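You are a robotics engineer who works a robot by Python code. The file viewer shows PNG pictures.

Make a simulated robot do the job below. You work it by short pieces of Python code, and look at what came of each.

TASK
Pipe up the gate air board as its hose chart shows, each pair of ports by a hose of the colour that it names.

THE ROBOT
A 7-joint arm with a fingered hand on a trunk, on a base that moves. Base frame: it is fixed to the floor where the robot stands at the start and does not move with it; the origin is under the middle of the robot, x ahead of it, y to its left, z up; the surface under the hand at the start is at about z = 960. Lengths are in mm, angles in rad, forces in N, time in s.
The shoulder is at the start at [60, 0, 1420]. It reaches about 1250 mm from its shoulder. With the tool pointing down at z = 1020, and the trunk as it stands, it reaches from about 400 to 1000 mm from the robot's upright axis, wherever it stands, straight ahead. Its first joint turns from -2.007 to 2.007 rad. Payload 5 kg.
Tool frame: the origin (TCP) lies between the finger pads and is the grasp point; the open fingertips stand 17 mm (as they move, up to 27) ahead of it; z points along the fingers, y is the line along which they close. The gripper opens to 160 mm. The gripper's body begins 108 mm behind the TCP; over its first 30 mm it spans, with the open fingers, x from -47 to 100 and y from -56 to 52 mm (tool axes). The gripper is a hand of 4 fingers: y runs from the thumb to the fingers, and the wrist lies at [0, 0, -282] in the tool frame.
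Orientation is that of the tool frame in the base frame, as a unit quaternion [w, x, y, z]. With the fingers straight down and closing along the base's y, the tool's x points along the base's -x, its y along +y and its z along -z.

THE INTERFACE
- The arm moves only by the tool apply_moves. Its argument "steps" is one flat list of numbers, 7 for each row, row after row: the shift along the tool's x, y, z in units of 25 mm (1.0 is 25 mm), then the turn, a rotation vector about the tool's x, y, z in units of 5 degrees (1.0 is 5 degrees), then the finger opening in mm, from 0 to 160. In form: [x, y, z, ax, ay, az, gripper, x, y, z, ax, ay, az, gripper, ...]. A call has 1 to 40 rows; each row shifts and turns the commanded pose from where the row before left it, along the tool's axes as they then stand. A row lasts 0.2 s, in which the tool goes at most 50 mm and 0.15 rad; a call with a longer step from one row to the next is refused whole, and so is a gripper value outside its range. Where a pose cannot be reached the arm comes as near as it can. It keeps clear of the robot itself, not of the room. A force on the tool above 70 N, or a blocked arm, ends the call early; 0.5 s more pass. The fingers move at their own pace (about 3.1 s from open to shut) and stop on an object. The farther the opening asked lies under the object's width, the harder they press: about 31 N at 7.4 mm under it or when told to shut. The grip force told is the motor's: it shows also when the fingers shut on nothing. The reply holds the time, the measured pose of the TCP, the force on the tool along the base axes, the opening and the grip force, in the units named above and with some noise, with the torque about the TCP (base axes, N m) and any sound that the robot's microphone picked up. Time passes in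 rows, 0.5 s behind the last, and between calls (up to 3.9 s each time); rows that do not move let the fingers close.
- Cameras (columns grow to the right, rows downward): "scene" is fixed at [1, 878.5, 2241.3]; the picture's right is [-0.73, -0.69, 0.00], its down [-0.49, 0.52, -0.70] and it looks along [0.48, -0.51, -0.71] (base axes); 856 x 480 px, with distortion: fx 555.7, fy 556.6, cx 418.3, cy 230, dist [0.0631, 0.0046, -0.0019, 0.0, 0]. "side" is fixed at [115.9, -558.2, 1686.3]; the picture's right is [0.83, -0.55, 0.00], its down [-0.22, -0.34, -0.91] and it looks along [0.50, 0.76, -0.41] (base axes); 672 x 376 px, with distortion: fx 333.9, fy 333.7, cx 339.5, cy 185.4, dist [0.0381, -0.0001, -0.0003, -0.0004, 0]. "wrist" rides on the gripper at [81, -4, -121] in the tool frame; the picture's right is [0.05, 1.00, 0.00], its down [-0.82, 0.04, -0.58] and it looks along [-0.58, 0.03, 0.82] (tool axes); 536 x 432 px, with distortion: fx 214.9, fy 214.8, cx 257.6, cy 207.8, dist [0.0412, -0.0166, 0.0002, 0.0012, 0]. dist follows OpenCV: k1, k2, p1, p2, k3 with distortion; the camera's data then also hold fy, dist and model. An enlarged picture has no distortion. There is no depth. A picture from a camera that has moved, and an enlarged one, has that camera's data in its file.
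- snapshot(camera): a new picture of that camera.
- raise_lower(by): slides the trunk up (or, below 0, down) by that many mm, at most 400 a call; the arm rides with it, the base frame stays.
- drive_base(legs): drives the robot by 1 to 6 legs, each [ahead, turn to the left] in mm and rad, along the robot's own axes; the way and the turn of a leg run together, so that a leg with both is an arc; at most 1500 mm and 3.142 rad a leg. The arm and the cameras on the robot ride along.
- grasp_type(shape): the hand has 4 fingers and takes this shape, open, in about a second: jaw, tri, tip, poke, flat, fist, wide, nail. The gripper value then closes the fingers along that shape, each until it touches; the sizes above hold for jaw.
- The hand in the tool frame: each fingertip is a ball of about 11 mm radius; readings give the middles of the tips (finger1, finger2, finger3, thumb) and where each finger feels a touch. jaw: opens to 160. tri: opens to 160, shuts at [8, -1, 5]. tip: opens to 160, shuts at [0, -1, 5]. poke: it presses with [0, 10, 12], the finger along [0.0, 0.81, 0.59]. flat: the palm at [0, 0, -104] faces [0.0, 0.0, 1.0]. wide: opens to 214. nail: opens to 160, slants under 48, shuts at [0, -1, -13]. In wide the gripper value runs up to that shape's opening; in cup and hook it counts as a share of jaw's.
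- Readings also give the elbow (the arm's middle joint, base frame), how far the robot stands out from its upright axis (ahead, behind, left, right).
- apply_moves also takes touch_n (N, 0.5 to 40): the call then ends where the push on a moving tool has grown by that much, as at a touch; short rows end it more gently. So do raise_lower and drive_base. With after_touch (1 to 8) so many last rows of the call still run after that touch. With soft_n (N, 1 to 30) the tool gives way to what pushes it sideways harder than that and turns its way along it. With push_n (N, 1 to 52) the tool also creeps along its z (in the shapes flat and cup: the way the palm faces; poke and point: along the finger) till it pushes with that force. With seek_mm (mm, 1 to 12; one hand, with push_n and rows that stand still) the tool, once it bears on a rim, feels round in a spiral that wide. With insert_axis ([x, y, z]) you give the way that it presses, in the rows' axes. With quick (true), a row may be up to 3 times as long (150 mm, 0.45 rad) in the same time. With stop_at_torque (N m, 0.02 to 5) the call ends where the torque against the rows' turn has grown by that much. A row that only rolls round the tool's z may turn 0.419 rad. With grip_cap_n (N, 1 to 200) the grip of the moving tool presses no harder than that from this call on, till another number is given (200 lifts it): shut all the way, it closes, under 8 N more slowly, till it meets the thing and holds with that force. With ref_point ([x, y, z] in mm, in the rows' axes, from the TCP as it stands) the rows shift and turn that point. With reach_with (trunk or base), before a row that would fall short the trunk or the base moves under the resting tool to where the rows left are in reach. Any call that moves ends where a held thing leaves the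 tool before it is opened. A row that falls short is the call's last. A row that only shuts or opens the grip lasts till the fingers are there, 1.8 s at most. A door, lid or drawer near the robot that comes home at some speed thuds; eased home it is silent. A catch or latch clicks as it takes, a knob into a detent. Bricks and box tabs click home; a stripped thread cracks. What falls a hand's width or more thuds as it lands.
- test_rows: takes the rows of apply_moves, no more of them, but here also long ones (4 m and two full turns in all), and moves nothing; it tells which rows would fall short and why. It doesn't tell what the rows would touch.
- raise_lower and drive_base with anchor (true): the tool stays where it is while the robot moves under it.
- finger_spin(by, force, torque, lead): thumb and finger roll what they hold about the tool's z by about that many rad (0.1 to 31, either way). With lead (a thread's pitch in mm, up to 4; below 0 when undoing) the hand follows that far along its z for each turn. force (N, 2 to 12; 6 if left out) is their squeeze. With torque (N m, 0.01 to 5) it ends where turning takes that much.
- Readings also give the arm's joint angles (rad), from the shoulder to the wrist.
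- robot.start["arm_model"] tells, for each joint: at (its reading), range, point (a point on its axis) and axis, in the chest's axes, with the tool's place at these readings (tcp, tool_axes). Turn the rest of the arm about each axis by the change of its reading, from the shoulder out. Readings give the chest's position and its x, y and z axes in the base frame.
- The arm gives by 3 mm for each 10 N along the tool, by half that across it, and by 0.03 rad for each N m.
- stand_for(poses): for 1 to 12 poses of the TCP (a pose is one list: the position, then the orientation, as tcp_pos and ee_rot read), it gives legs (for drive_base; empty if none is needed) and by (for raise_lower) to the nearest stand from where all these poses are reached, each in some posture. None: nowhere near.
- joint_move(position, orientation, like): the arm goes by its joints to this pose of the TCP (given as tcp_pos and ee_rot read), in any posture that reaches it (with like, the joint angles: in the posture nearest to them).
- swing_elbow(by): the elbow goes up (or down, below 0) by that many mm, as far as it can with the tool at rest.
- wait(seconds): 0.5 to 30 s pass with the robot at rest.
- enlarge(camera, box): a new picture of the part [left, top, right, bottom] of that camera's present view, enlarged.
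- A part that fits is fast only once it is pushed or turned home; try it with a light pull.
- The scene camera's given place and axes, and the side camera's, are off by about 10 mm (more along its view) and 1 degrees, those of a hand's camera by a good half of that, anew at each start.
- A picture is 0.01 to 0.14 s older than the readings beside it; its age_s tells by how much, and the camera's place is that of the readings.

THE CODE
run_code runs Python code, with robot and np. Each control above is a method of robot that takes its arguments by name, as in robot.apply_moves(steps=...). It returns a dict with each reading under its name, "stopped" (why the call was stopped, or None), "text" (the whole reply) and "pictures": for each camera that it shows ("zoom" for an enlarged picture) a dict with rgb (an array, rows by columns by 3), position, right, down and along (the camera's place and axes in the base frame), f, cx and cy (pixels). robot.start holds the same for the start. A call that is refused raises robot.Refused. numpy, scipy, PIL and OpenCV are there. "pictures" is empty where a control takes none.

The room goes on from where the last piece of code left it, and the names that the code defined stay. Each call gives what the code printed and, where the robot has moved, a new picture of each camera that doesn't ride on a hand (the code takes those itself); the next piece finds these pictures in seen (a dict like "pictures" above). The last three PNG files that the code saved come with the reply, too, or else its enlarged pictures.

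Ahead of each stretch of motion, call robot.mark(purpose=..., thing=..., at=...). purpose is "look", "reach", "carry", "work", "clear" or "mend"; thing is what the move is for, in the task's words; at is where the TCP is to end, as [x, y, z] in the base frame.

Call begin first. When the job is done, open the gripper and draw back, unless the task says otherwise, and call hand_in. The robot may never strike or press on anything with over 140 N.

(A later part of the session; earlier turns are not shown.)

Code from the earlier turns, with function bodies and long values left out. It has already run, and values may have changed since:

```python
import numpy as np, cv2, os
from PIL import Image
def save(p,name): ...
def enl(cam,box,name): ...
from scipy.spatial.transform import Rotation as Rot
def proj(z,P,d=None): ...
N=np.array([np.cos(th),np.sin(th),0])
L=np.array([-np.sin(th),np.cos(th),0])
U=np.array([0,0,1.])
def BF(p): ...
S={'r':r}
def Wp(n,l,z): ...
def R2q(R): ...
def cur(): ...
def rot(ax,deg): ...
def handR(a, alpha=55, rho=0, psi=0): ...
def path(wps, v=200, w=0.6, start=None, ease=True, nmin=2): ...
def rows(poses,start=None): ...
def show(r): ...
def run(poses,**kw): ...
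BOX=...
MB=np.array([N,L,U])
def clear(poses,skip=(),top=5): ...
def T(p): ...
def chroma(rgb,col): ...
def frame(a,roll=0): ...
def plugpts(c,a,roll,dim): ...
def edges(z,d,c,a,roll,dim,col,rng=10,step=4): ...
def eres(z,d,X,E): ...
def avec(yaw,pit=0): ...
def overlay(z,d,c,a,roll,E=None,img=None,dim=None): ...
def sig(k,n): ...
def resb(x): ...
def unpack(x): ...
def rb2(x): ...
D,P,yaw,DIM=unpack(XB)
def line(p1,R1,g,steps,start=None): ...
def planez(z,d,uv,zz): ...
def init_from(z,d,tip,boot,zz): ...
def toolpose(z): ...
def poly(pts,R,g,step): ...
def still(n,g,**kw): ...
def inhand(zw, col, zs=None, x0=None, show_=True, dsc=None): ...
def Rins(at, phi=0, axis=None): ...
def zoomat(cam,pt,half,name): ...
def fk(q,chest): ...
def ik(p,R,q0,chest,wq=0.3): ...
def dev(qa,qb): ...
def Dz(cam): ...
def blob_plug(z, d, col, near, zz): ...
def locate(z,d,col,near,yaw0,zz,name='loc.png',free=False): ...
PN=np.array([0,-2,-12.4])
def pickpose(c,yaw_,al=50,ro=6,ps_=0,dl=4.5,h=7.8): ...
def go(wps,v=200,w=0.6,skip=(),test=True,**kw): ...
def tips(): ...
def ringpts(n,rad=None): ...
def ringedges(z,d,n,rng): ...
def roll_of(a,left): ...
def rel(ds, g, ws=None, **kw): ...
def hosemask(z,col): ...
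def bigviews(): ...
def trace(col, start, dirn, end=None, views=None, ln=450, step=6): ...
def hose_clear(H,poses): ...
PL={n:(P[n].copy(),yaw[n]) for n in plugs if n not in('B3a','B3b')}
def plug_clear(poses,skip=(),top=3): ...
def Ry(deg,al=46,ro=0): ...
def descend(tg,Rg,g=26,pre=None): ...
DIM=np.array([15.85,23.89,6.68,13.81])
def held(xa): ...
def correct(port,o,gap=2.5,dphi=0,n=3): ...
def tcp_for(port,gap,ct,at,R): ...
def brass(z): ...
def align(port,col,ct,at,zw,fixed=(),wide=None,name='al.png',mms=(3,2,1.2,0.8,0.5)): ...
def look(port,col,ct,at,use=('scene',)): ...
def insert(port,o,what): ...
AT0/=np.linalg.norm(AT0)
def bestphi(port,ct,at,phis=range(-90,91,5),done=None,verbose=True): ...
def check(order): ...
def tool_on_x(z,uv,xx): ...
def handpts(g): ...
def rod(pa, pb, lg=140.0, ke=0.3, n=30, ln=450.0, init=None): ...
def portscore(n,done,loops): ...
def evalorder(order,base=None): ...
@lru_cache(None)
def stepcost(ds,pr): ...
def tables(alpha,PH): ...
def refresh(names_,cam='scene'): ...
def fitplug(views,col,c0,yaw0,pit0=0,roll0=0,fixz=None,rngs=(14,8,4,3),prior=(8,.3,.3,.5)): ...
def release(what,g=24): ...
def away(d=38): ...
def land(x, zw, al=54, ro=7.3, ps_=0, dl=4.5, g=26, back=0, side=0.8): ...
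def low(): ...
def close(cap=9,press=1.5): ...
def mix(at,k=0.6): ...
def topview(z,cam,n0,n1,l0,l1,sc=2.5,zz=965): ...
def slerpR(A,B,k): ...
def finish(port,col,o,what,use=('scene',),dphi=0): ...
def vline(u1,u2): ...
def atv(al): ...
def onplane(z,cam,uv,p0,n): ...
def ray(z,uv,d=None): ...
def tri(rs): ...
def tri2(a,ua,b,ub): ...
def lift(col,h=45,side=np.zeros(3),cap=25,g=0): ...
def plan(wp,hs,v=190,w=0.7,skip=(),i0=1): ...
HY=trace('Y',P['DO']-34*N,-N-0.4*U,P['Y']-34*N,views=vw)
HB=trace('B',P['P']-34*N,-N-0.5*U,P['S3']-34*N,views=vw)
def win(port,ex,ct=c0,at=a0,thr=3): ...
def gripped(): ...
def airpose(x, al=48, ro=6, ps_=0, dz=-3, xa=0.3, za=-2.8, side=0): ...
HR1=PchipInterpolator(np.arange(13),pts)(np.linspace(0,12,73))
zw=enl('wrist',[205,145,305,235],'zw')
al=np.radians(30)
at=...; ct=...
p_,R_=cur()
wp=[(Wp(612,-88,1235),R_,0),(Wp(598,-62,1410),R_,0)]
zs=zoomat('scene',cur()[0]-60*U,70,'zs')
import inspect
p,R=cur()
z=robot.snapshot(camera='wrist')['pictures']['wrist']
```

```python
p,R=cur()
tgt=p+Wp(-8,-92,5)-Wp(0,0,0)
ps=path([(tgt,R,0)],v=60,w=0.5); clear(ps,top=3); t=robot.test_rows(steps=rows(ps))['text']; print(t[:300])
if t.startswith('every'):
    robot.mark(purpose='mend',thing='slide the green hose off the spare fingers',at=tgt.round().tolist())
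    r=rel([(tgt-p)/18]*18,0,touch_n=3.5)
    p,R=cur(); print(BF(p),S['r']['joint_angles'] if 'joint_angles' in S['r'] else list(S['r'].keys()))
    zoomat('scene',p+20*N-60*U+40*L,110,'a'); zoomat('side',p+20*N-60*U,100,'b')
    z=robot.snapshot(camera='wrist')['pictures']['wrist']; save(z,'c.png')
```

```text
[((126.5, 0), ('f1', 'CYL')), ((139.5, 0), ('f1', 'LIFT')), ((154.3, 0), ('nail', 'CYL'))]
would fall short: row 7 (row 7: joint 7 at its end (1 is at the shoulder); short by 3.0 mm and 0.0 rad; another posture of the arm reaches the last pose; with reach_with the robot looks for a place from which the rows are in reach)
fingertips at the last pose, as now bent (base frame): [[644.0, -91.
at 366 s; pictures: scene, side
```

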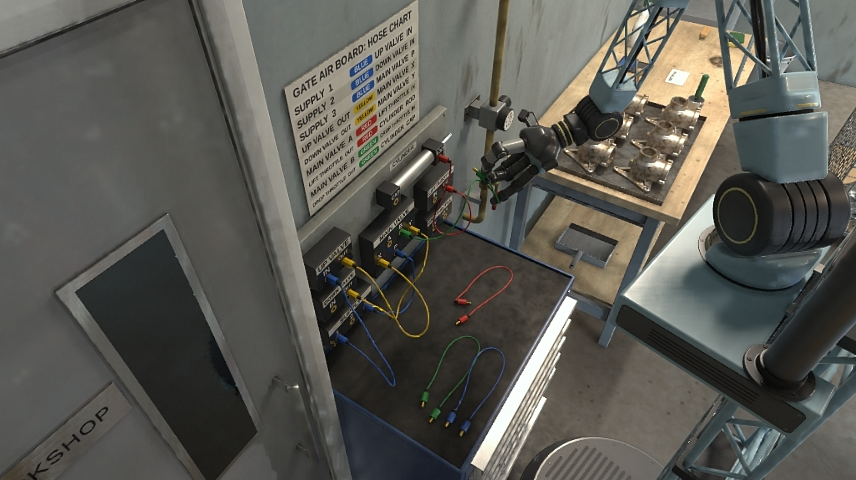

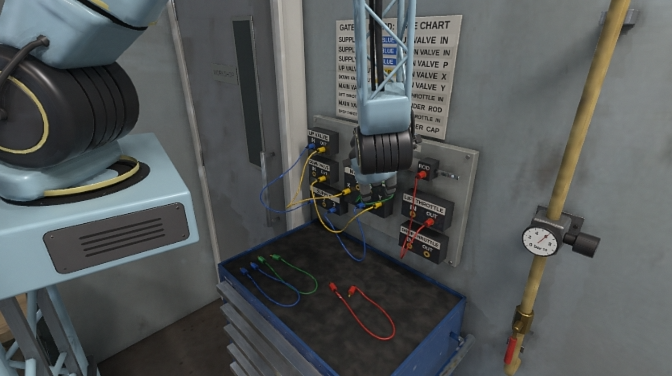

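```python
p,R=cur()
print([k for k in S['r'].keys()])
B0=Wp(722,52,1233)
for dr in [-25,-15,15]:
  for sh in [(-8,-92,5),(0,-100,0)]:
    tgt=p+Wp(*sh)-Wp(0,0,0); R2=R@Rot.from_rotvec([0,0,np.radians(dr)]).as_matrix()
    ps=path([(tgt,R2,0)],v=60,w=0.5); t=robot.test_rows(steps=rows(ps))['text']
    f1=tgt+R2@np.array(S['r']['fingertips'][0]); d=B0-f1
    print(dr,sh,t[:60].replace('\n',' '),BF(f1),np.linalg.norm(d).round(),(R2.T@d/np.linalg.norm(d)).round(2),(MB@R2[:,1]).round(2))
```

```text
['stopped', 'text', 'time', 'tcp_pos', 'ee_rot', 'ft_force', 'wrist_torque', 'width', 'grasp_force', 'shape', 'fingertips', 'touch', 'joint angles', 'elbow', "joints allow a turn about the tool's z of", 'trunk travel left (down, up)', 'robot x, y, heading', 'stands out', 'chest position', 'chest axes', 'pictures']
-25 (-8, -92, 5) every row is in reach fingertips at the last pose, as now be [ 643.2 -226.6 1366.5] 319.0 [-0.37 -0.23  0.9 ] [ 0.27 -0.67 -0.69]
-25 (0, -100, 0) every row is in reach fingertips at the last pose, as now be [ 651.2 -234.6 1361.5] 322.0 [-0.38 -0.27  0.89] [ 0.27 -0.67 -0.69]
-15 (-8, -92, 5) every row is in reach fingertips at the last pose, as now be [ 632.2 -223.6 1353.6] 314.0 [-0.36 -0.19  0.91] [ 0.14 -0.61 -0.78]
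-15 (0, -100, 0) every row is in reach fingertips at the last pose, as now be [ 640.2 -231.6 1348.6] 317.0 [-0.38 -0.22  0.9 ] [ 0.14 -0.61 -0.78]
15 (-8, -92, 5) would fall short: row 3, 4, 5, 6, 7, 8, 9 (row 3: joint 7 at [ 594.1 -202.6 1327.1] 300.0 [-0.28 -0.08  0.96] [-0.25 -0.3  -0.92]
15 (0, -100, 0) would fall short: row 3, 4, 5, 6, 7, 8, 9, 10 (row 3: joint  [ 602.1 -210.6 1322.1] 302.0 [-0.32 -0.09  0.94] [-0.25 -0.3  -0.92]
at 366 s; pictures: scene, side
```

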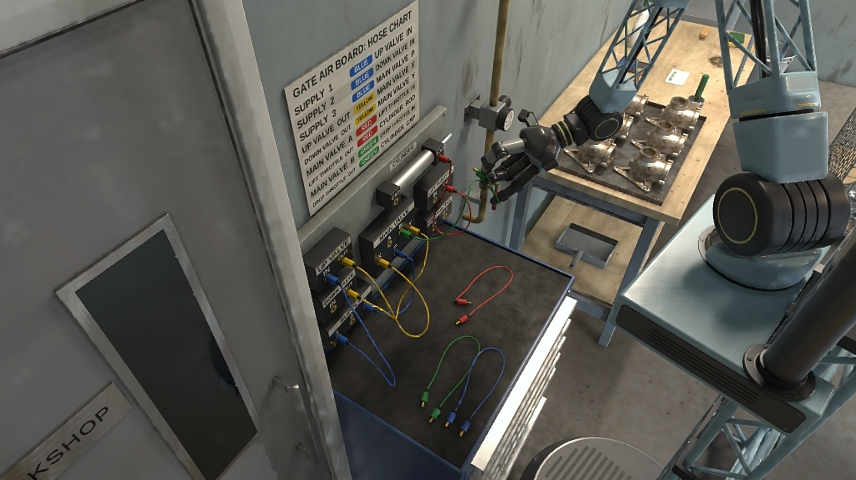

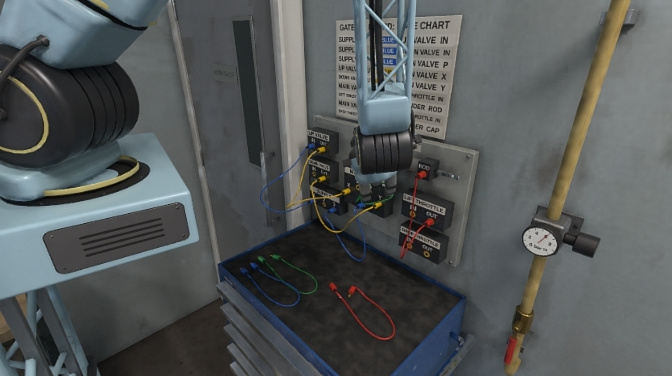

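```python
p,R=cur()
tgt=p+Wp(-8,-92,5)-Wp(0,0,0); w_=R[:,2]*np.radians(-15)
robot.mark(purpose='mend',thing='slide the green hose off the spare fingers',at=tgt.round().tolist())
r=rel([(tgt-p)/18]*18,0,[w_/18]*18,touch_n=3.5)
p,R=cur(); print(BF(p),S['r']['joint angles'],S['r']['width'])
zoomat('scene',p+20*N-60*U+40*L,110,'a'); zoomat('side',p+20*N-60*U,100,'b')
z=robot.snapshot(camera='wrist')['pictures']['wrist']; save(z,'c.png')
```

```text
t 369.8 stop None tcpBF [ 591.7 -158.6 1414.9] F [ 0.7  0.1 -0.9] w 0.0 gf 11.2 q [ 0.73  0.69  0.19  2.26 -1.7  -1.06  2.84]
   fingertips: [[30.1, 93.8, 5.3], [-0.4, 14.5, -6.3], [-29.5, 94.5, 3.1], [1.3, -14.6, -11.0]]
   touch: [-, [-3.1, 8.0, 3.9], -, [-1.5, -7.5, 0.6]]
   joints allow a turn about the tool's z of: [0.175, -6.283]
[ 591.7 -158.6 1414.9] [0.73, 0.688, 0.194, 2.255, -1.696, -1.059, 2.836] 0.0
at 370 s; pictures: scene, side, a.png, b.png, c.png
```

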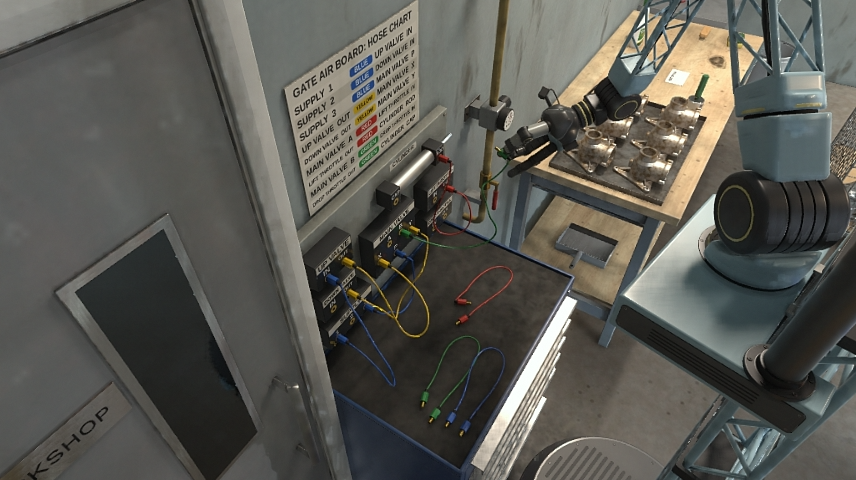

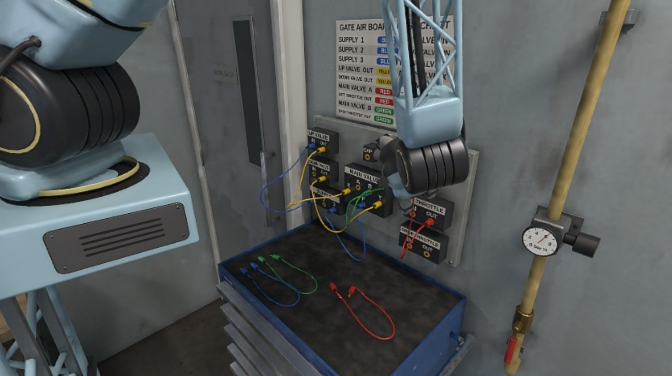

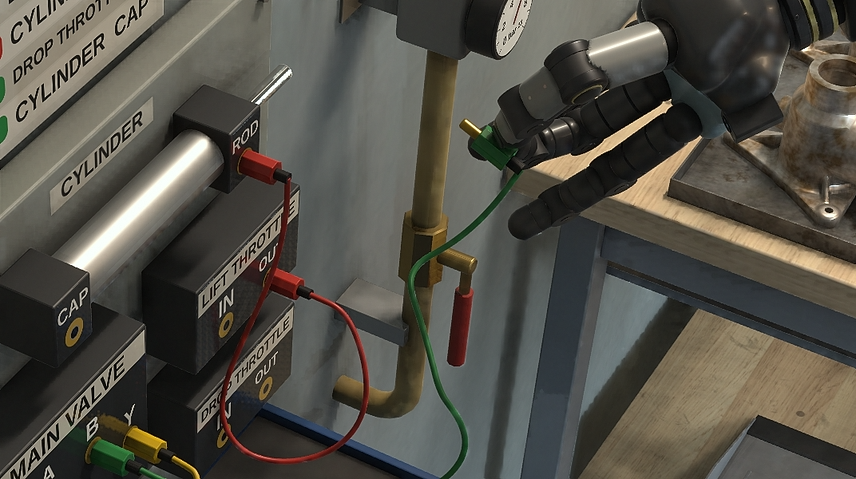

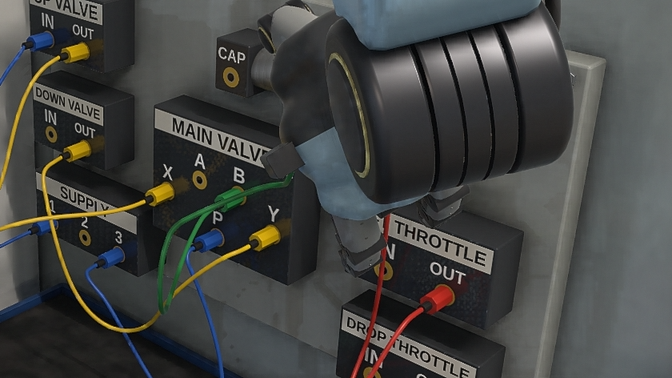

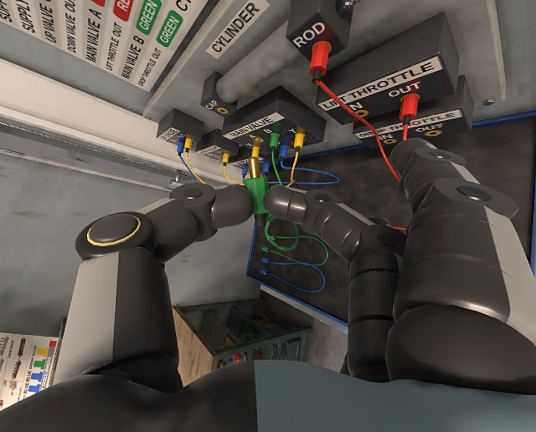

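```python
zw=enl('wrist',[205,160,305,240],'zw'); al=np.radians(25)
ct,at=inhand(zw,'green',x0=(np.array([1.5,1.4,3.7]),np.array([np.cos(al),0,np.sin(al)])))
print(ct,at)
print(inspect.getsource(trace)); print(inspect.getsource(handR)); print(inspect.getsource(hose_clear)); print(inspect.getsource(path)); print(PN,AT0)
print({k:(BF(v[:3]).round().tolist(),round(np.degrees(v[3]))) if len(v)>3 else v for k,v in PL.items()})
```

```text
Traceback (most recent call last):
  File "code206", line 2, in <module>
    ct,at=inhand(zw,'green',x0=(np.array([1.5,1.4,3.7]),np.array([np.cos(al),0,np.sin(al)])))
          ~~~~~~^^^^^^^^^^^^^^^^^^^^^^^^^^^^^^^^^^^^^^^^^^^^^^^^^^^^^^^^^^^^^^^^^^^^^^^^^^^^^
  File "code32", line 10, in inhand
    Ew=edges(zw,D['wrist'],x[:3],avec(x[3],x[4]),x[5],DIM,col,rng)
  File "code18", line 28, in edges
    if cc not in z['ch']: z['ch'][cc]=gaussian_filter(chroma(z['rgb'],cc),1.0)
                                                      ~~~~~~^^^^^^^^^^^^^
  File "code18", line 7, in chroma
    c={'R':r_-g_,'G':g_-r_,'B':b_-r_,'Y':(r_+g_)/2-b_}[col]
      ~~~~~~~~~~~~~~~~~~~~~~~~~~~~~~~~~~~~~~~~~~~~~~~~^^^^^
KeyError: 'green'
at 370 s; pictures: zw.png
```

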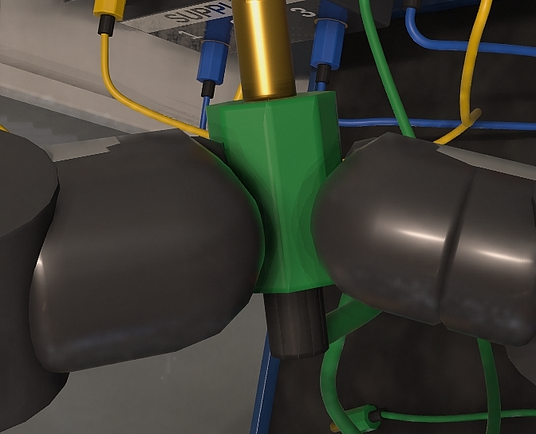

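```python
al=np.radians(25)
ct,at=inhand(zw,'G',x0=(np.array([1.5,1.4,3.7]),np.array([np.cos(al),0,np.sin(al)])))
print(ct,at)
print(PN,AT0)
print(PL)
```

```text
in hand c [ 44.    1.8 -64.4] alpha 44.0 side -13.6 sd [ 3.  12.3  8.3] [9.3 8.9] off [0. 0. 0.] n 11 0
[ 43.98117236   1.84298633 -64.35819012] [ 0.6988752  -0.23494863  0.67553127]
[  0.   -2.  -12.4] [ 0.75455868 -0.019996    0.65592786]
{'B1a': (array([391.07640935, 379.89680502, 970.98080695]), np.float64(1.5673745747994146)), 'B1b': (array([352.43285325, 372.02891317, 970.96203104]), np.float64(1.5748226940348504)), 'G1a': (array([462.68807002, 393.08174352, 971.00311499]), np.float64(1.6007911297443593)), 'G1b': (array([425.25570971, 393.32401942, 970.96335412]), np.float64(1.6411083321813575)), 'R2a': (array([597.58277159, 100.29345314, 971.00742264]), np.float64(-2.7349266507248715)), 'R2b': (array([556.35442847, 143.42985002, 971.0154788 ]), np.float64(1.2030844202122621))}
at 370 s; pictures: ih.png
```

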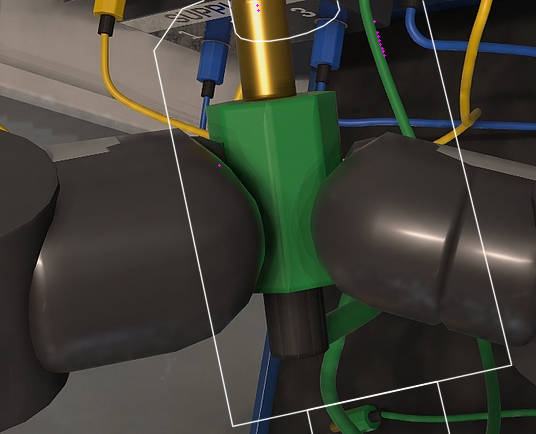

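```python
pp,RR=toolpose(zw)
al=np.radians(25); sd=np.radians(-10)
ct=np.array([1.5,1.4,3.7]); at=np.array([np.cos(al)*np.cos(sd),np.sin(sd),np.sin(al)*np.cos(sd)])
x,Es,inf=fitplug([(zw,D['wrist'])],'G',pp+RR@ct,np.arctan2(*(RR@at)[[1,0]]),fixz=None,rngs=(8,5,3,3)) if False else (None,None,None)
im=zw['rgb'].copy()
for s_ in (-12,12,26):
    uv=proj(zw,pp+RR@(ct+s_*at),D['wrist']); cv2.circle(im,tuple(uv.round().astype(int)),4,(255,0,255),-1)
Image.fromarray(im).save('ih.png')
HG=trace('G',Wp(722,52,1233),-N,end=pp+RR@(ct-22*at))
print(BF(HG[::5].T).T if False else np.array([BF(h) for h in HG[::5]]).round())
```

```text
[[ 722.   52. 1233.]
 [ 693.   45. 1228.]
 [ 667.   34. 1220.]
 [ 641.   20. 1213.]
 [ 617.    3. 1212.]
 [ 592.  -14. 1215.]
 [ 569.  -31. 1223.]
 [ 553.  -48. 1241.]
 [ 551.  -60. 1267.]
 [ 564.  -59. 1293.]
 [ 583.  -67. 1314.]
 [ 602.  -85. 1330.]
 [ 614. -106. 1346.]
 [ 601. -127. 1362.]
 [ 578. -141. 1374.]
 [ 555. -157. 1385.]]
at 370 s; pictures: ih.png, tr.png
```

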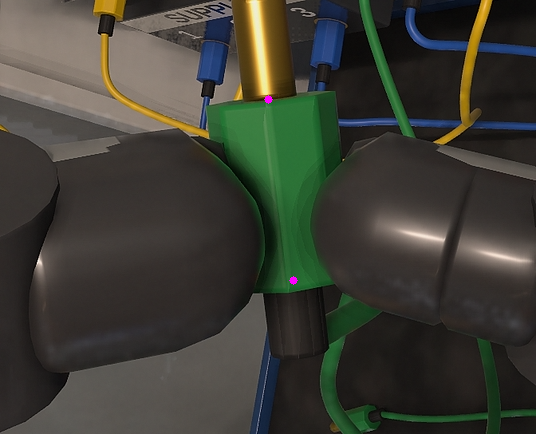

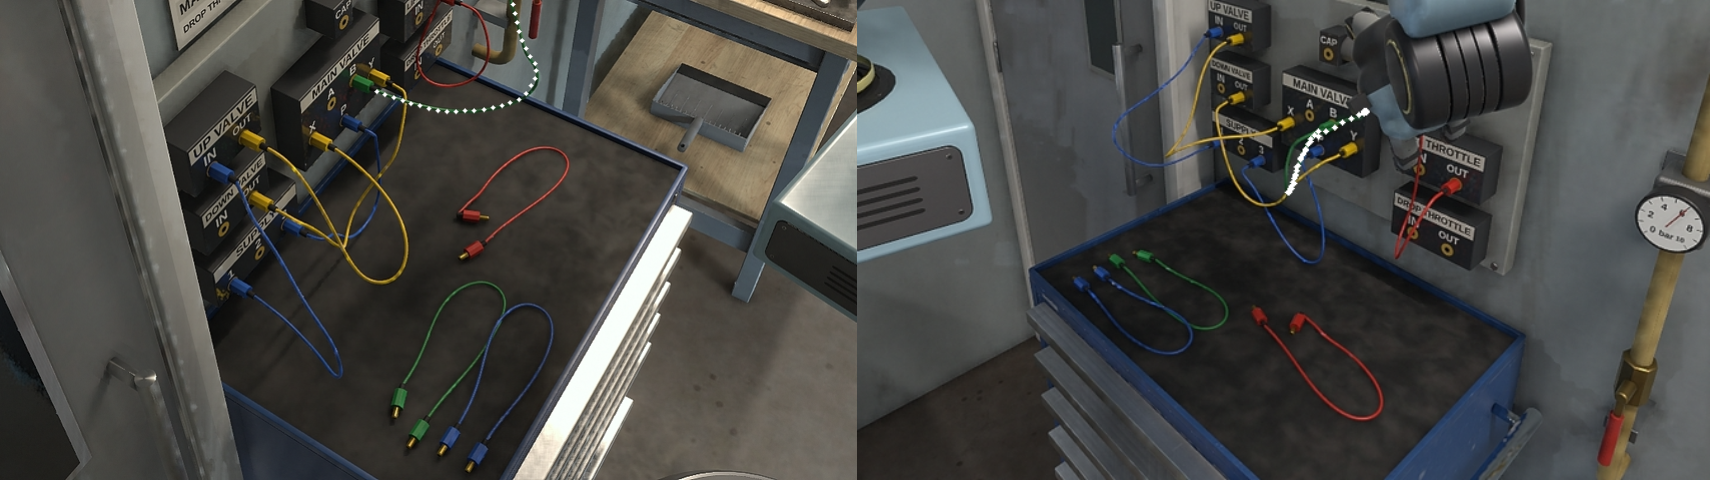

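```python
p,R=cur()
Rd=Ry(0,50,16)
print(np.degrees(Rot.from_matrix(R.T@Rd).magnitude()))
wp=[(Wp(598,-175,1290),slerpR(R,Rd,0.45),0),(Wp(605,-135,1130),slerpR(R,Rd,0.92),0),(Wp(632,-85,1040),Rd,0)]
ps=plan(wp,dict(HR1=HR1,HG=HG[:48],HY=HY),v=150,w=0.6)
wp2=wp+[(Wp(680,-52,990),Rd,0),(Wp(685,-50,973),Rd,0)]
ps=plan(wp2,dict(HR1=HR1,HG=HG[:48],HY=HY,HB=HB),v=150,w=0.6)
```

```text
68.88273730883702
rows 16
HR1 [((37, 14, 21), 'f1'), ((55, 9, 18), 'nail')]
HG [((16, 9, 37), 'palm'), ((19, 11, 36), 'cam')]
HY [((106, 14, 67), 'cam'), ((128, 14, 64), 'palm')]
[((54.4, 14), ('th', 'R2a')), ((69.4, 14), ('th', 'R2b')), ((79.9, 14), ('nail', 'R2a'))]
[((66.7, 14), ('th', 'tray')), ((70.7, 14), ('f3', 'tray')), ((71.8, 14), ('nail', 'tray'))]
every row is in reach
rows 19
HR1 [((34, 14, 23), 'f1'), ((54, 9, 18), 'nail')]
HG [((17, 9, 37), 'palm'), ((18, 12, 29), 'cam')]
HY [((65, 16, 64), 'cam'), ((97, 16, 56), 'palm')]
HB [((64, 17, 33), 'th'), ((76, 17, 13), 'cam')]
[((22.4, 17), ('palm', 'R2b')), ((27.2, 17), ('th', 'R2a')), ((32.1, 17), ('palm', 'R2a'))]
[((-0.3, 17), ('th', 'tray')), ((3.7, 17), ('f3', 'tray')), ((4.8, 17), ('nail', 'tray'))]
every row is in reach
at 370 s; pictures: scene, side
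```

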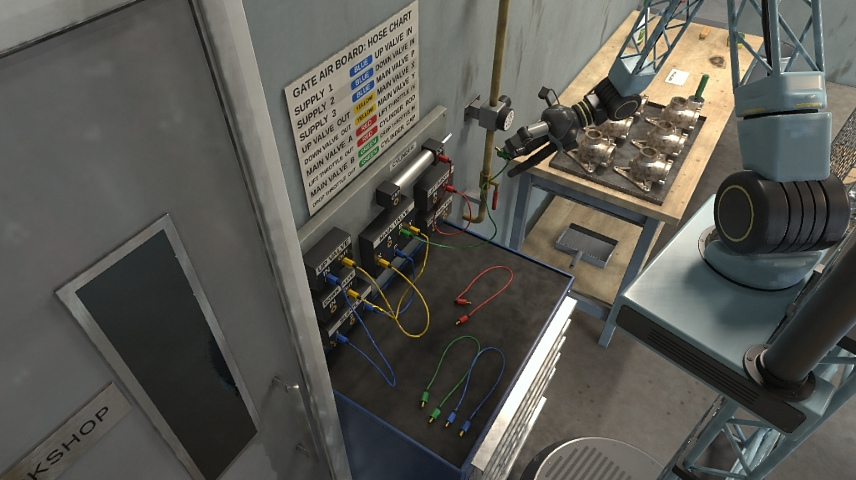

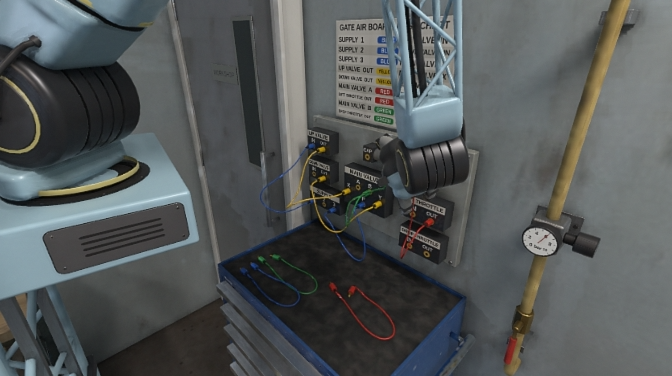

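```python
Rd=Ry(0,50,14)
wp=[(Wp(598,-175,1290),slerpR(R,Rd,0.45),0),(Wp(605,-135,1130),slerpR(R,Rd,0.92),0),(Wp(632,-85,1040),Rd,0)]
robot.mark(purpose='mend',thing='lay the green plug on the mat for a sound grip',at=Wp(685,-50,973).round().tolist())
go(wp,v=150,w=0.6)
p,R=cur()
zoomat('scene',p+60*U+30*L,90,'a'); zoomat('side',p+60*U+30*L,90,'b')
z=robot.snapshot(camera='wrist')['pictures']['wrist']; save(z,'c.png')
```

```text
[((67.3, 15), ('f3', 'tray')), ((68.3, 15), ('th', 'tray')), ((72.1, 15), ('nail', 'tray'))]
t 373.8 stop None tcpBF [ 634.3  -85.3 1041.5] F [-1.3  0.4  0.1] w 0.0 gf 11.0 q [ 0.02  1.38  0.1   2.16  0.06 -1.3   1.16]
   fingertips: [[30.1, 91.2, 5.5], [-0.4, 14.0, -4.8], [-30.4, 93.3, 5.7], [0.2, -13.9, -11.1]]
   touch: [-, [-4.0, 8.1, 4.4], -, [-2.3, -6.1, 0.9]]
   joints allow a turn about the tool's z of: [2.443, -2.793]
   err [ 2.3 -0.3  1.5] [-0.19 -0.07  0.59]
at 374 s; pictures: scene, side, a.png, b.png, c.png
```

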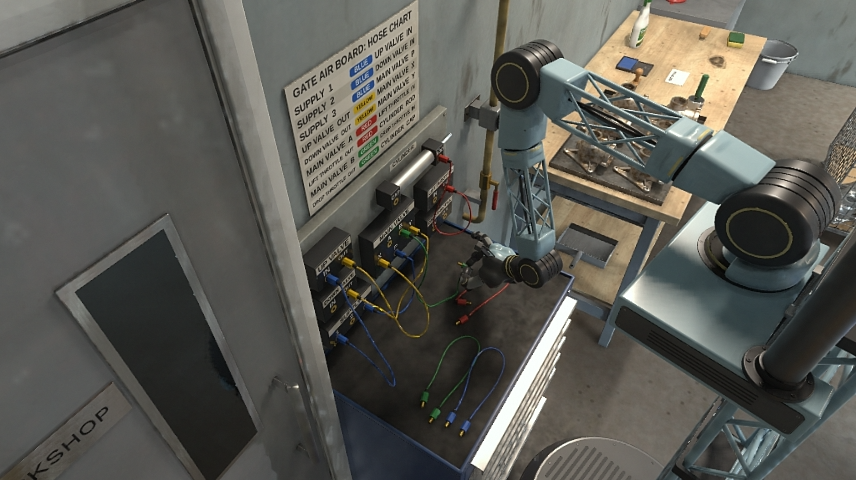

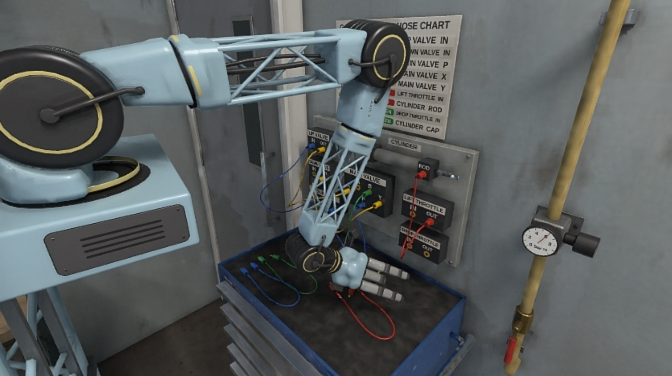

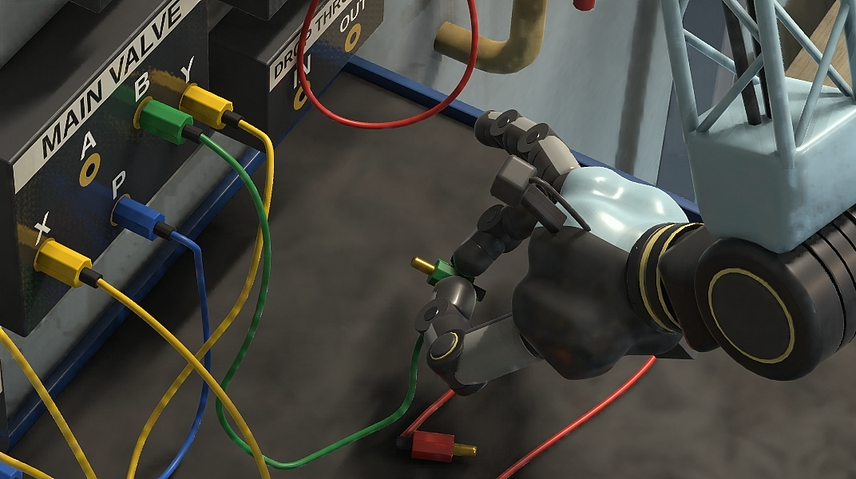

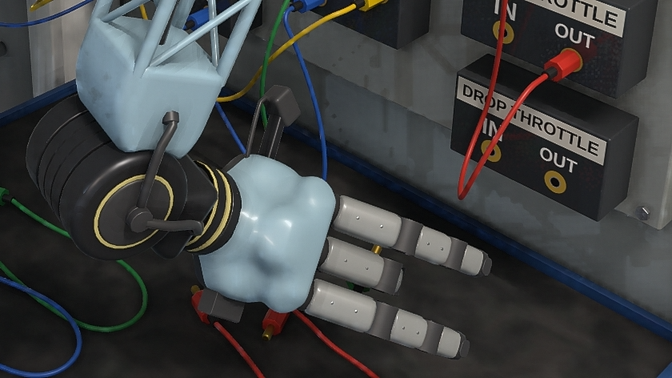

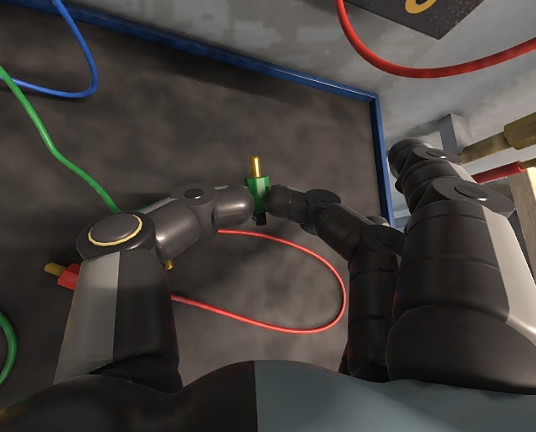

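```python
Rd=Ry(-22,50,13)
wp=[(Wp(655,-80,1000),slerpR(R,Rd,0.6),0),(Wp(688,-78,987),Rd,0)]
ps=plan(wp,dict(HR1=HR1,HY=HY,HB=HB),v=100,w=0.5)
go(wp,v=100,w=0.5)
r=rel([-3*U]*5,0,touch_n=3); tips()
p,R=cur()
zoomat('scene',p+20*U+20*L,50,'a'); 
z=robot.snapshot(camera='wrist')['pictures']['wrist']; save(z,'c.png'); zw=enl('wrist',[170,125,360,275],'zw')
```

```text
rows 7
HR1 [((48, 0, 21), 'f1'), ((80, 5, 23), 'palm')]
HY [((68, 5, 66), 'cam'), ((71, 5, 58), 'palm')]
HB [((42, 5, 30), 'th'), ((69, 5, 18), 'palm')]
[((28.2, 2), ('th', 'R2a')), ((41.3, 4), ('palm', 'R2b')), ((41.9, 5), ('palm', 'R2a'))]
[((12.6, 5), ('f3', 'tray')), ((16.1, 5), ('th', 'tray')), ((19.2, 5), ('nail', 'tray'))]
every row is in reach
[((12.6, 6), ('f3', 'tray')), ((16.1, 6), ('th', 'tray')), ((19.2, 6), ('nail', 'tray'))]
t 375.8 stop None tcpBF [686.6 -78.  986. ] F [0.4 0.2 0.4] w 0.0 gf 11.6 q [-0.01  1.49  0.28  1.91  0.51 -1.24  1.13]
   fingertips: [[29.7, 92.7, 4.5], [-0.4, 14.0, -4.8], [-30.6, 93.2, 5.2], [0.2, -13.9, -11.1]]
   touch: [-, [-2.9, 8.3, 4.0], -, [-2.3, -5.7, 2.2]]
   joints allow a turn about the tool's z of: [1.92, -3.316]
   err [-1.4 -0.  -1. ] [ 0.21 -0.08 -0.09]
t 377.3 stop stopped in row 5: the force on the tool changed by as much as was asked; the commanded pose now lies on the row's line, as far along as the tool got tcpBF [687.4 -77.7 977. ] F [-0.  -0.1  0.8] w 0.0 gf 13.6 q [-0.01  1.51  0.27  1.89  0.51 -1.24  1.13]
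   fingertips: [[30.6, 95.5, 4.8], [-0.4, 14.0, -4.8], [-30.1, 94.5, 4.1], [-0.2, -13.7, -11.6]]
   touch: [-, [-3.1, 8.4, 3.6], -, [-2.2, -6.0, 1.1]]
   joints allow a turn about the tool's z of: [1.92, -3.316]
   stopped in row 5: the force on the tool changed by as much as was asked; the commanded pose now lies on the row's line, as far along as the tool got
tips [[675.8, -168.6, 1018.1], [678.9, -88.3, 982.8], [635.7, -162.3, 972.9], [684.6, -60.4, 981.1]]
at 377 s; pictures: scene, side, a.png, c.png, zw.png
```

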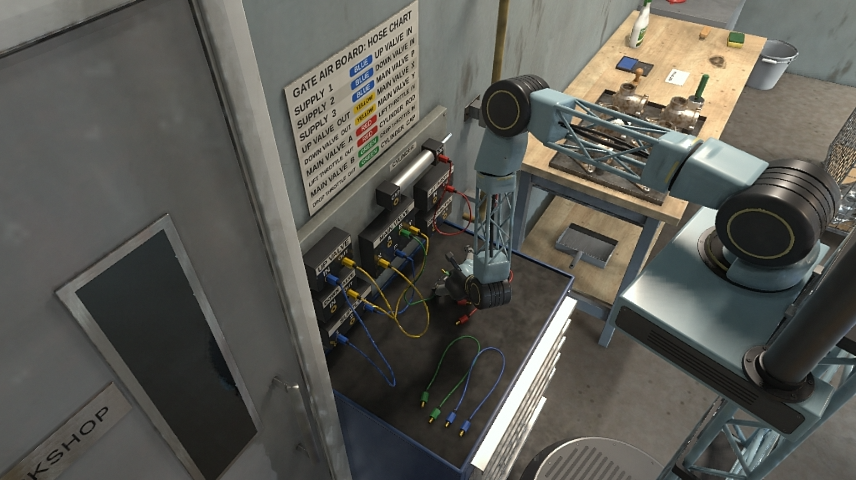

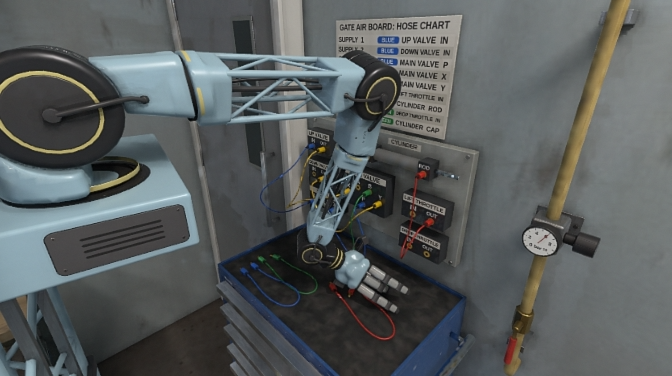

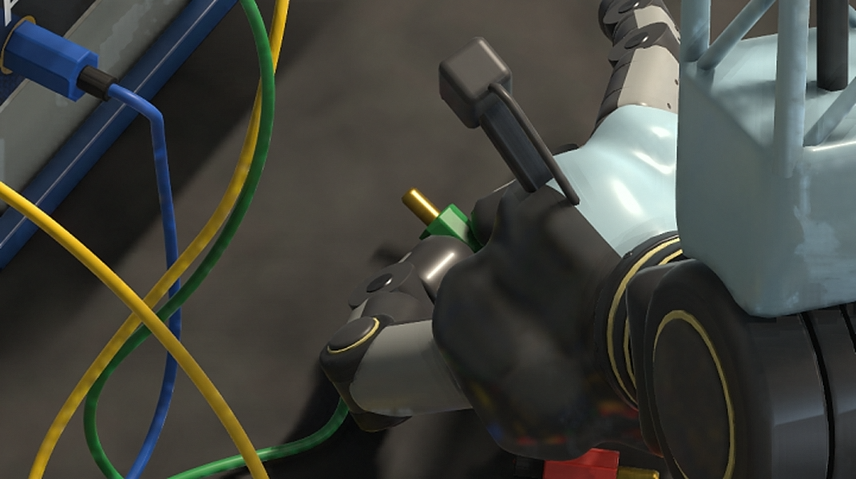

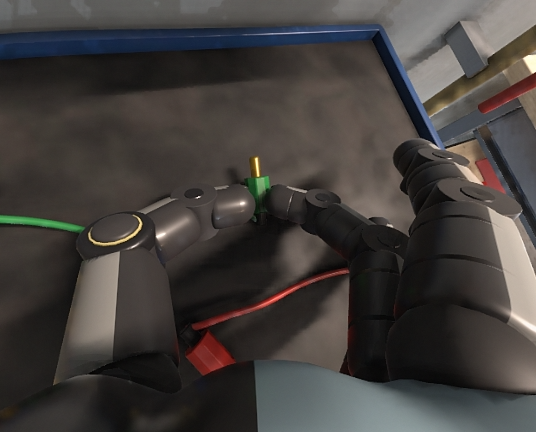

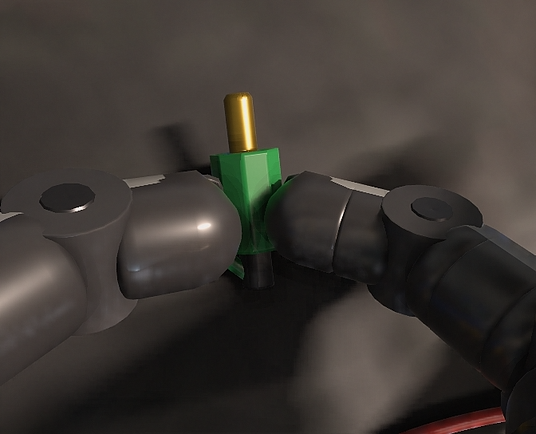

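```python
r=rel([0*U,0*U,1.5*U],[14,26,26]); tips()
zw=enl('wrist',[170,125,360,275],'zw')
p,R=cur()
zoomat('scene',p+20*U+20*L,50,'a')
x=locate(zw,D['wrist'],'G',Wp(688,-76,970.5),np.radians(-15),970.5)
```

```text
t 379.4 stop None tcpBF [685.9 -78.6 978.4] F [-1.1  0.   0.4] w 25.0 gf 0.1 q [-0.01  1.5   0.28  1.89  0.51 -1.24  1.13]
   fingertips: [[29.6, 125.0, -14.1], [0.0, 24.7, -12.0], [-29.5, 123.9, -15.3], [-0.3, -26.5, -13.6]]
   joints allow a turn about the tool's z of: [1.92, -3.316]
tips [[650.5, -188.1, 1037.1], [669.0, -95.9, 991.4], [611.1, -181.7, 993.4], [686.4, -48.9, 980.8]]
plug [742.6 -77.6 970.5] yaw -21.4 pitch -0.0 roll -3.4 inl 41 41
at 379 s; pictures: scene, side, zw.png, a.png, loc.png
```

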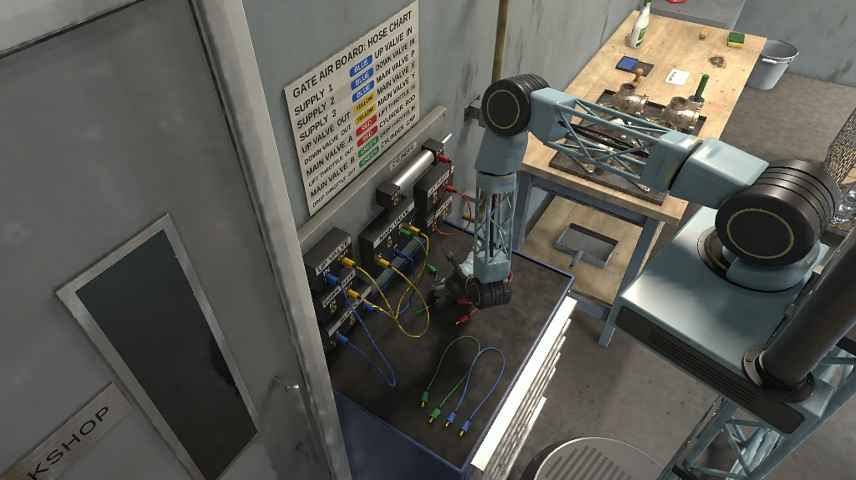

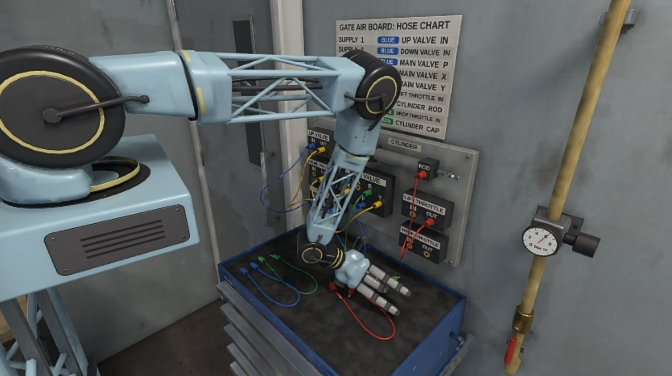

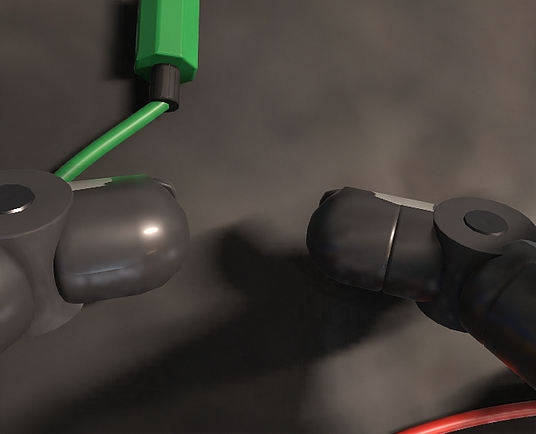

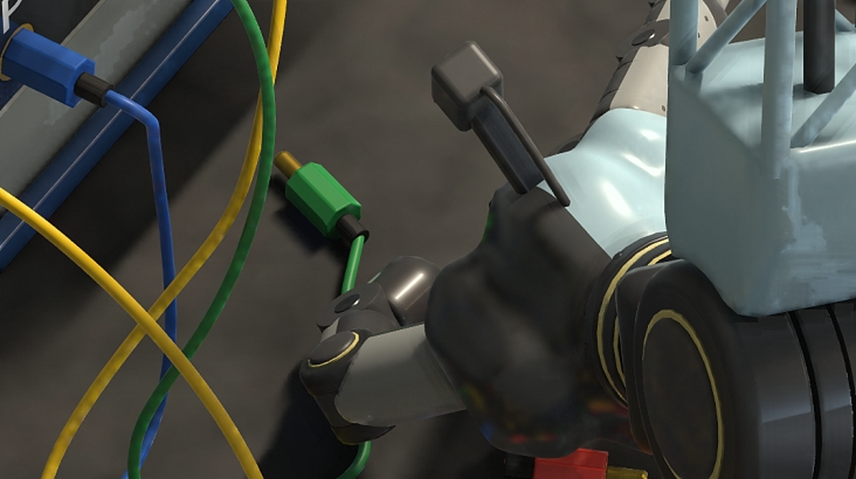

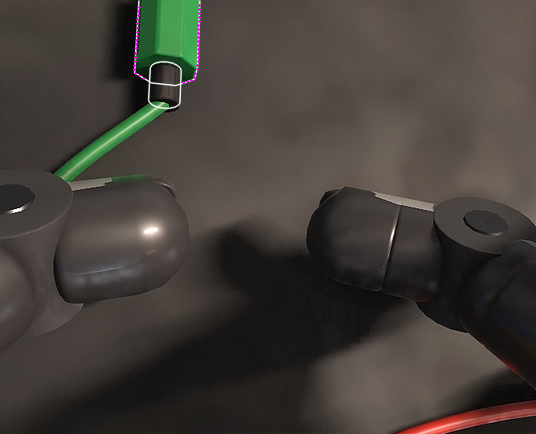

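```python
p,R=cur()
tg,Rg=pickpose(x[:3],x[3],al=52,ro=6.9,ps_=0,dl=5.5); print(BF(tg))
wp=[(p+14*U+0.15*(tg-p)*[1,1,0],slerpR(R,Rg,0.3),25),(tg+22*U-6*avec(x[3]),Rg,25)]
ps=plan(wp+[(tg,Rg,25)],dict(HR1=HR1,HY=HY,HB=HB),v=100,w=0.5)
robot.mark(purpose='reach',thing='green plug on the mat',at=tg.round().tolist())
go(wp,v=100,w=0.5)
zw=enl('wrist',[170,110,360,260],'zw')
p,R=cur()
zoomat('scene',p+20*L,50,'a')
x=locate(zw,D['wrist'],'G',x[:3],x[3],970.5)
```

```text
[745.5 -81.8 968.5]
rows 7
HR1 [((34, 3, 27), 'f1'), ((44, 3, 27), 'palm')]
HY [((56, 2, 59), 'palm'), ((68, 0, 66), 'cam')]
HB [((15, 2, 29), 'th'), ((38, 5, 22), 'palm')]
[((33.1, 5), ('palm', 'R2a')), ((51.9, 0), ('palm', 'R2b')), ((58.3, 0), ('th', 'R2a'))]
[((-0.8, 5), ('f3', 'tray')), ((0.5, 5), ('nail', 'tray')), ((1.0, 5), ('th', 'tray'))]
every row is in reach
[((11.2, 0), ('th', 'tray')), ((13.9, 0), ('nail', 'tray')), ((21.2, 5), ('f3', 'tray'))]
t 381.1 stop None tcpBF [743.1 -79.9 989.3] F [-0.3  0.6  0.4] w 25.1 gf 0.1 q [ 0.03  1.49  0.29  1.82  0.43 -1.17  1.16]
   fingertips: [[29.6, 125.0, -14.1], [0.0, 24.7, -12.0], [-29.5, 123.9, -15.3], [-0.3, -26.5, -13.6]]
   joints allow a turn about the tool's z of: [1.92, -3.316]
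   err [ 3.2 -0.3 -1.2] [-0.33 -0.15 -0.53]
plug [778.3 -67.7 970.5] yaw -35.8 pitch -0.0 roll 4.2 inl 6 9
at 381 s; pictures: scene, side, zw.png, a.png, loc.png
```

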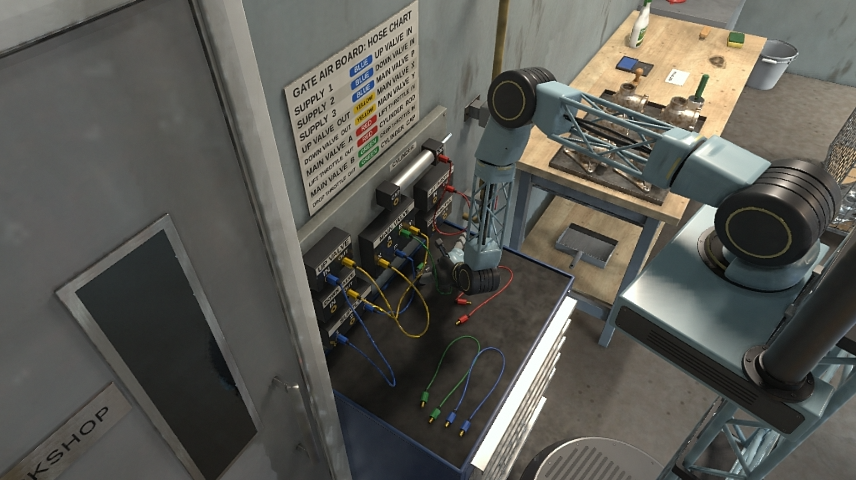

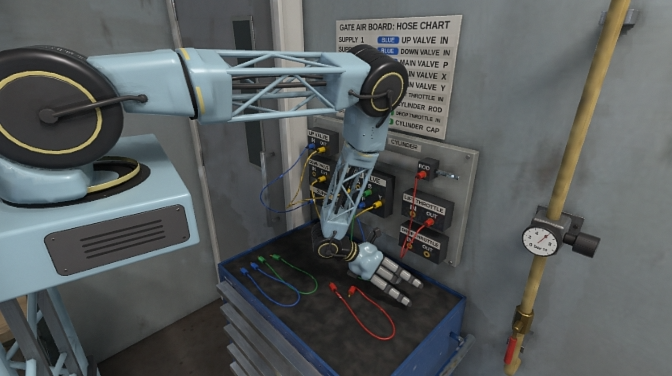

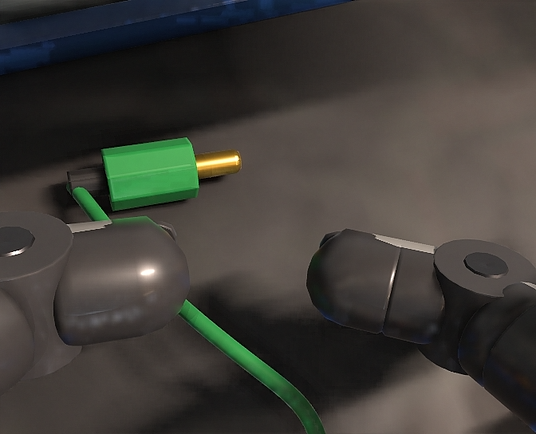

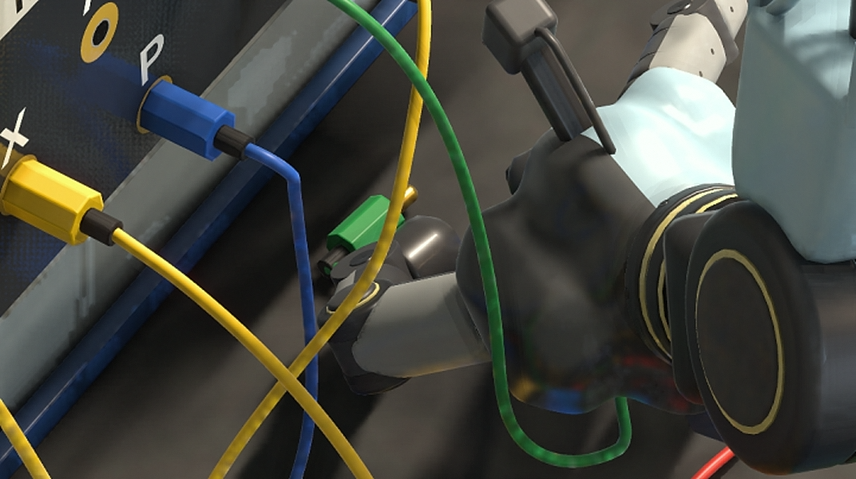

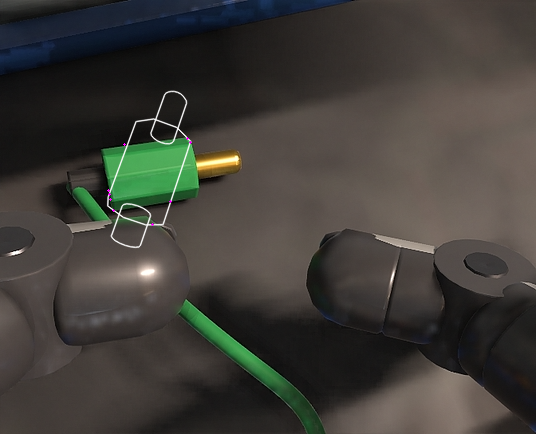

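```python
x=locate(zw,D['wrist'],'G',x[:3],np.radians(-100),970.5)
print(BOX); print(DIM)
z=robot.snapshot(camera='wrist')['pictures']['wrist']; save(z,'c.png')
p,R=cur()
zoomat('side',p+40*L+60*U,70,'b')
for hy in (-20,-30,-40,-50,-60,-70):
    tg,Rg=pickpose(x[:3],np.radians(hy),al=52,ro=6.9,ps_=0,dl=5.5)
    print(hy,end=' '); clear([(tg,Rg,30)],skip=('tray',),top=4); print('   ',hose_clear(HB,[(tg,Rg,30)])[:1],hose_clear(HY,[(tg,Rg,30)])[:1])
```

```text
plug [778.2 -67.8 970.5] yaw -97.1 pitch -0.1 roll -5.1 inl 83 83
{'UP': (757.6, 803, 237, 355, 1310, 1382), 'DOWN': (757.6, 803, 237, 355, 1200, 1272), 'SUP': (757.6, 803, 188, 355, 1090, 1162), 'MAIN': (757.6, 803, -12, 165, 1160, 1292), 'CYL': (757.6, 803, -206, 86, 1332, 1381), 'LIFT': (757.6, 803, -212, -74, 1200, 1272), 'DROP': (757.6, 803, -212, -74, 1090, 1162), 'plate': (802, 830, -247, 390, 1070, 1422), 'wall': (828, 900, -900, 900, 0, 2500), 'frame': (702, 900, 418, 560, 0, 2500), 'tray': (365, 824, -280, 390, 0, 960), 'rimB': (818, 828, -280, 395, 0, 976), 'rimF': (365, 378, -280, 390, 0, 976), 'rimL': (365, 824, 383, 395, 0, 976), 'rimR': (365, 824, -280, -266, 0, 976)}
[15.85 23.89  6.68 13.81]
-20 [((-0.8, 0), ('f3', 'tray')), ((0.2, 0), ('nail', 'tray')), ((0.7, 0), ('th', 'tray')), ((8.7, 0), ('f2', 'tray'))]
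    [((15, 0, 28), 'th')] [((47, 0, 63), 'wr')]
-30 [((-0.8, 0), ('f3', 'tray')), ((0.2, 0), ('nail', 'tray')), ((0.7, 0), ('th', 'tray')), ((8.7, 0), ('f2', 'tray'))]
    [((0, 0, 18), 'palm')] [((21, 0, 59), 'wr')]
-40 [((-0.8, 0), ('f3', 'tray')), ((0.2, 0), ('nail', 'tray')), ((0.7, 0), ('th', 'tray')), ((1.7, 0), ('th', 'rimB'))]
    [((-9, 0, 30), 'palm')] [((-3, 0, 57), 'wr')]
-50 [((-6.8, 0), ('th', 'rimB')), ((-0.8, 0), ('f3', 'tray')), ((-0.3, 0), ('th', 'wall')), ((0.2, 0), ('nail', 'tray'))]
    [((-8, 0, 18), 'wr')] [((-20, 0, 54), 'wr')]
-60 [((-13.2, 0), ('th', 'wall')), ((-12.5, 0), ('th', 'rimB')), ((-0.8, 0), ('f3', 'tray')), ((0.1, 0), ('palm', 'plate'))]
    [((-21, 0, 18), 'wr')] [((-32, 0, 50), 'wr')]
-70 [((-24.6, 0), ('th', 'wall')), ((-23.3, 0), ('wr', 'MAIN')), ((-15.3, 0), ('th', 'rimB')), ((-8.6, 0), ('palm', 'plate'))]
    [((-10, 0, 18), 'wr')] [((-11, 0, 48), 'wr')]
at 382 s; pictures: loc.png, c.png, b.png
```

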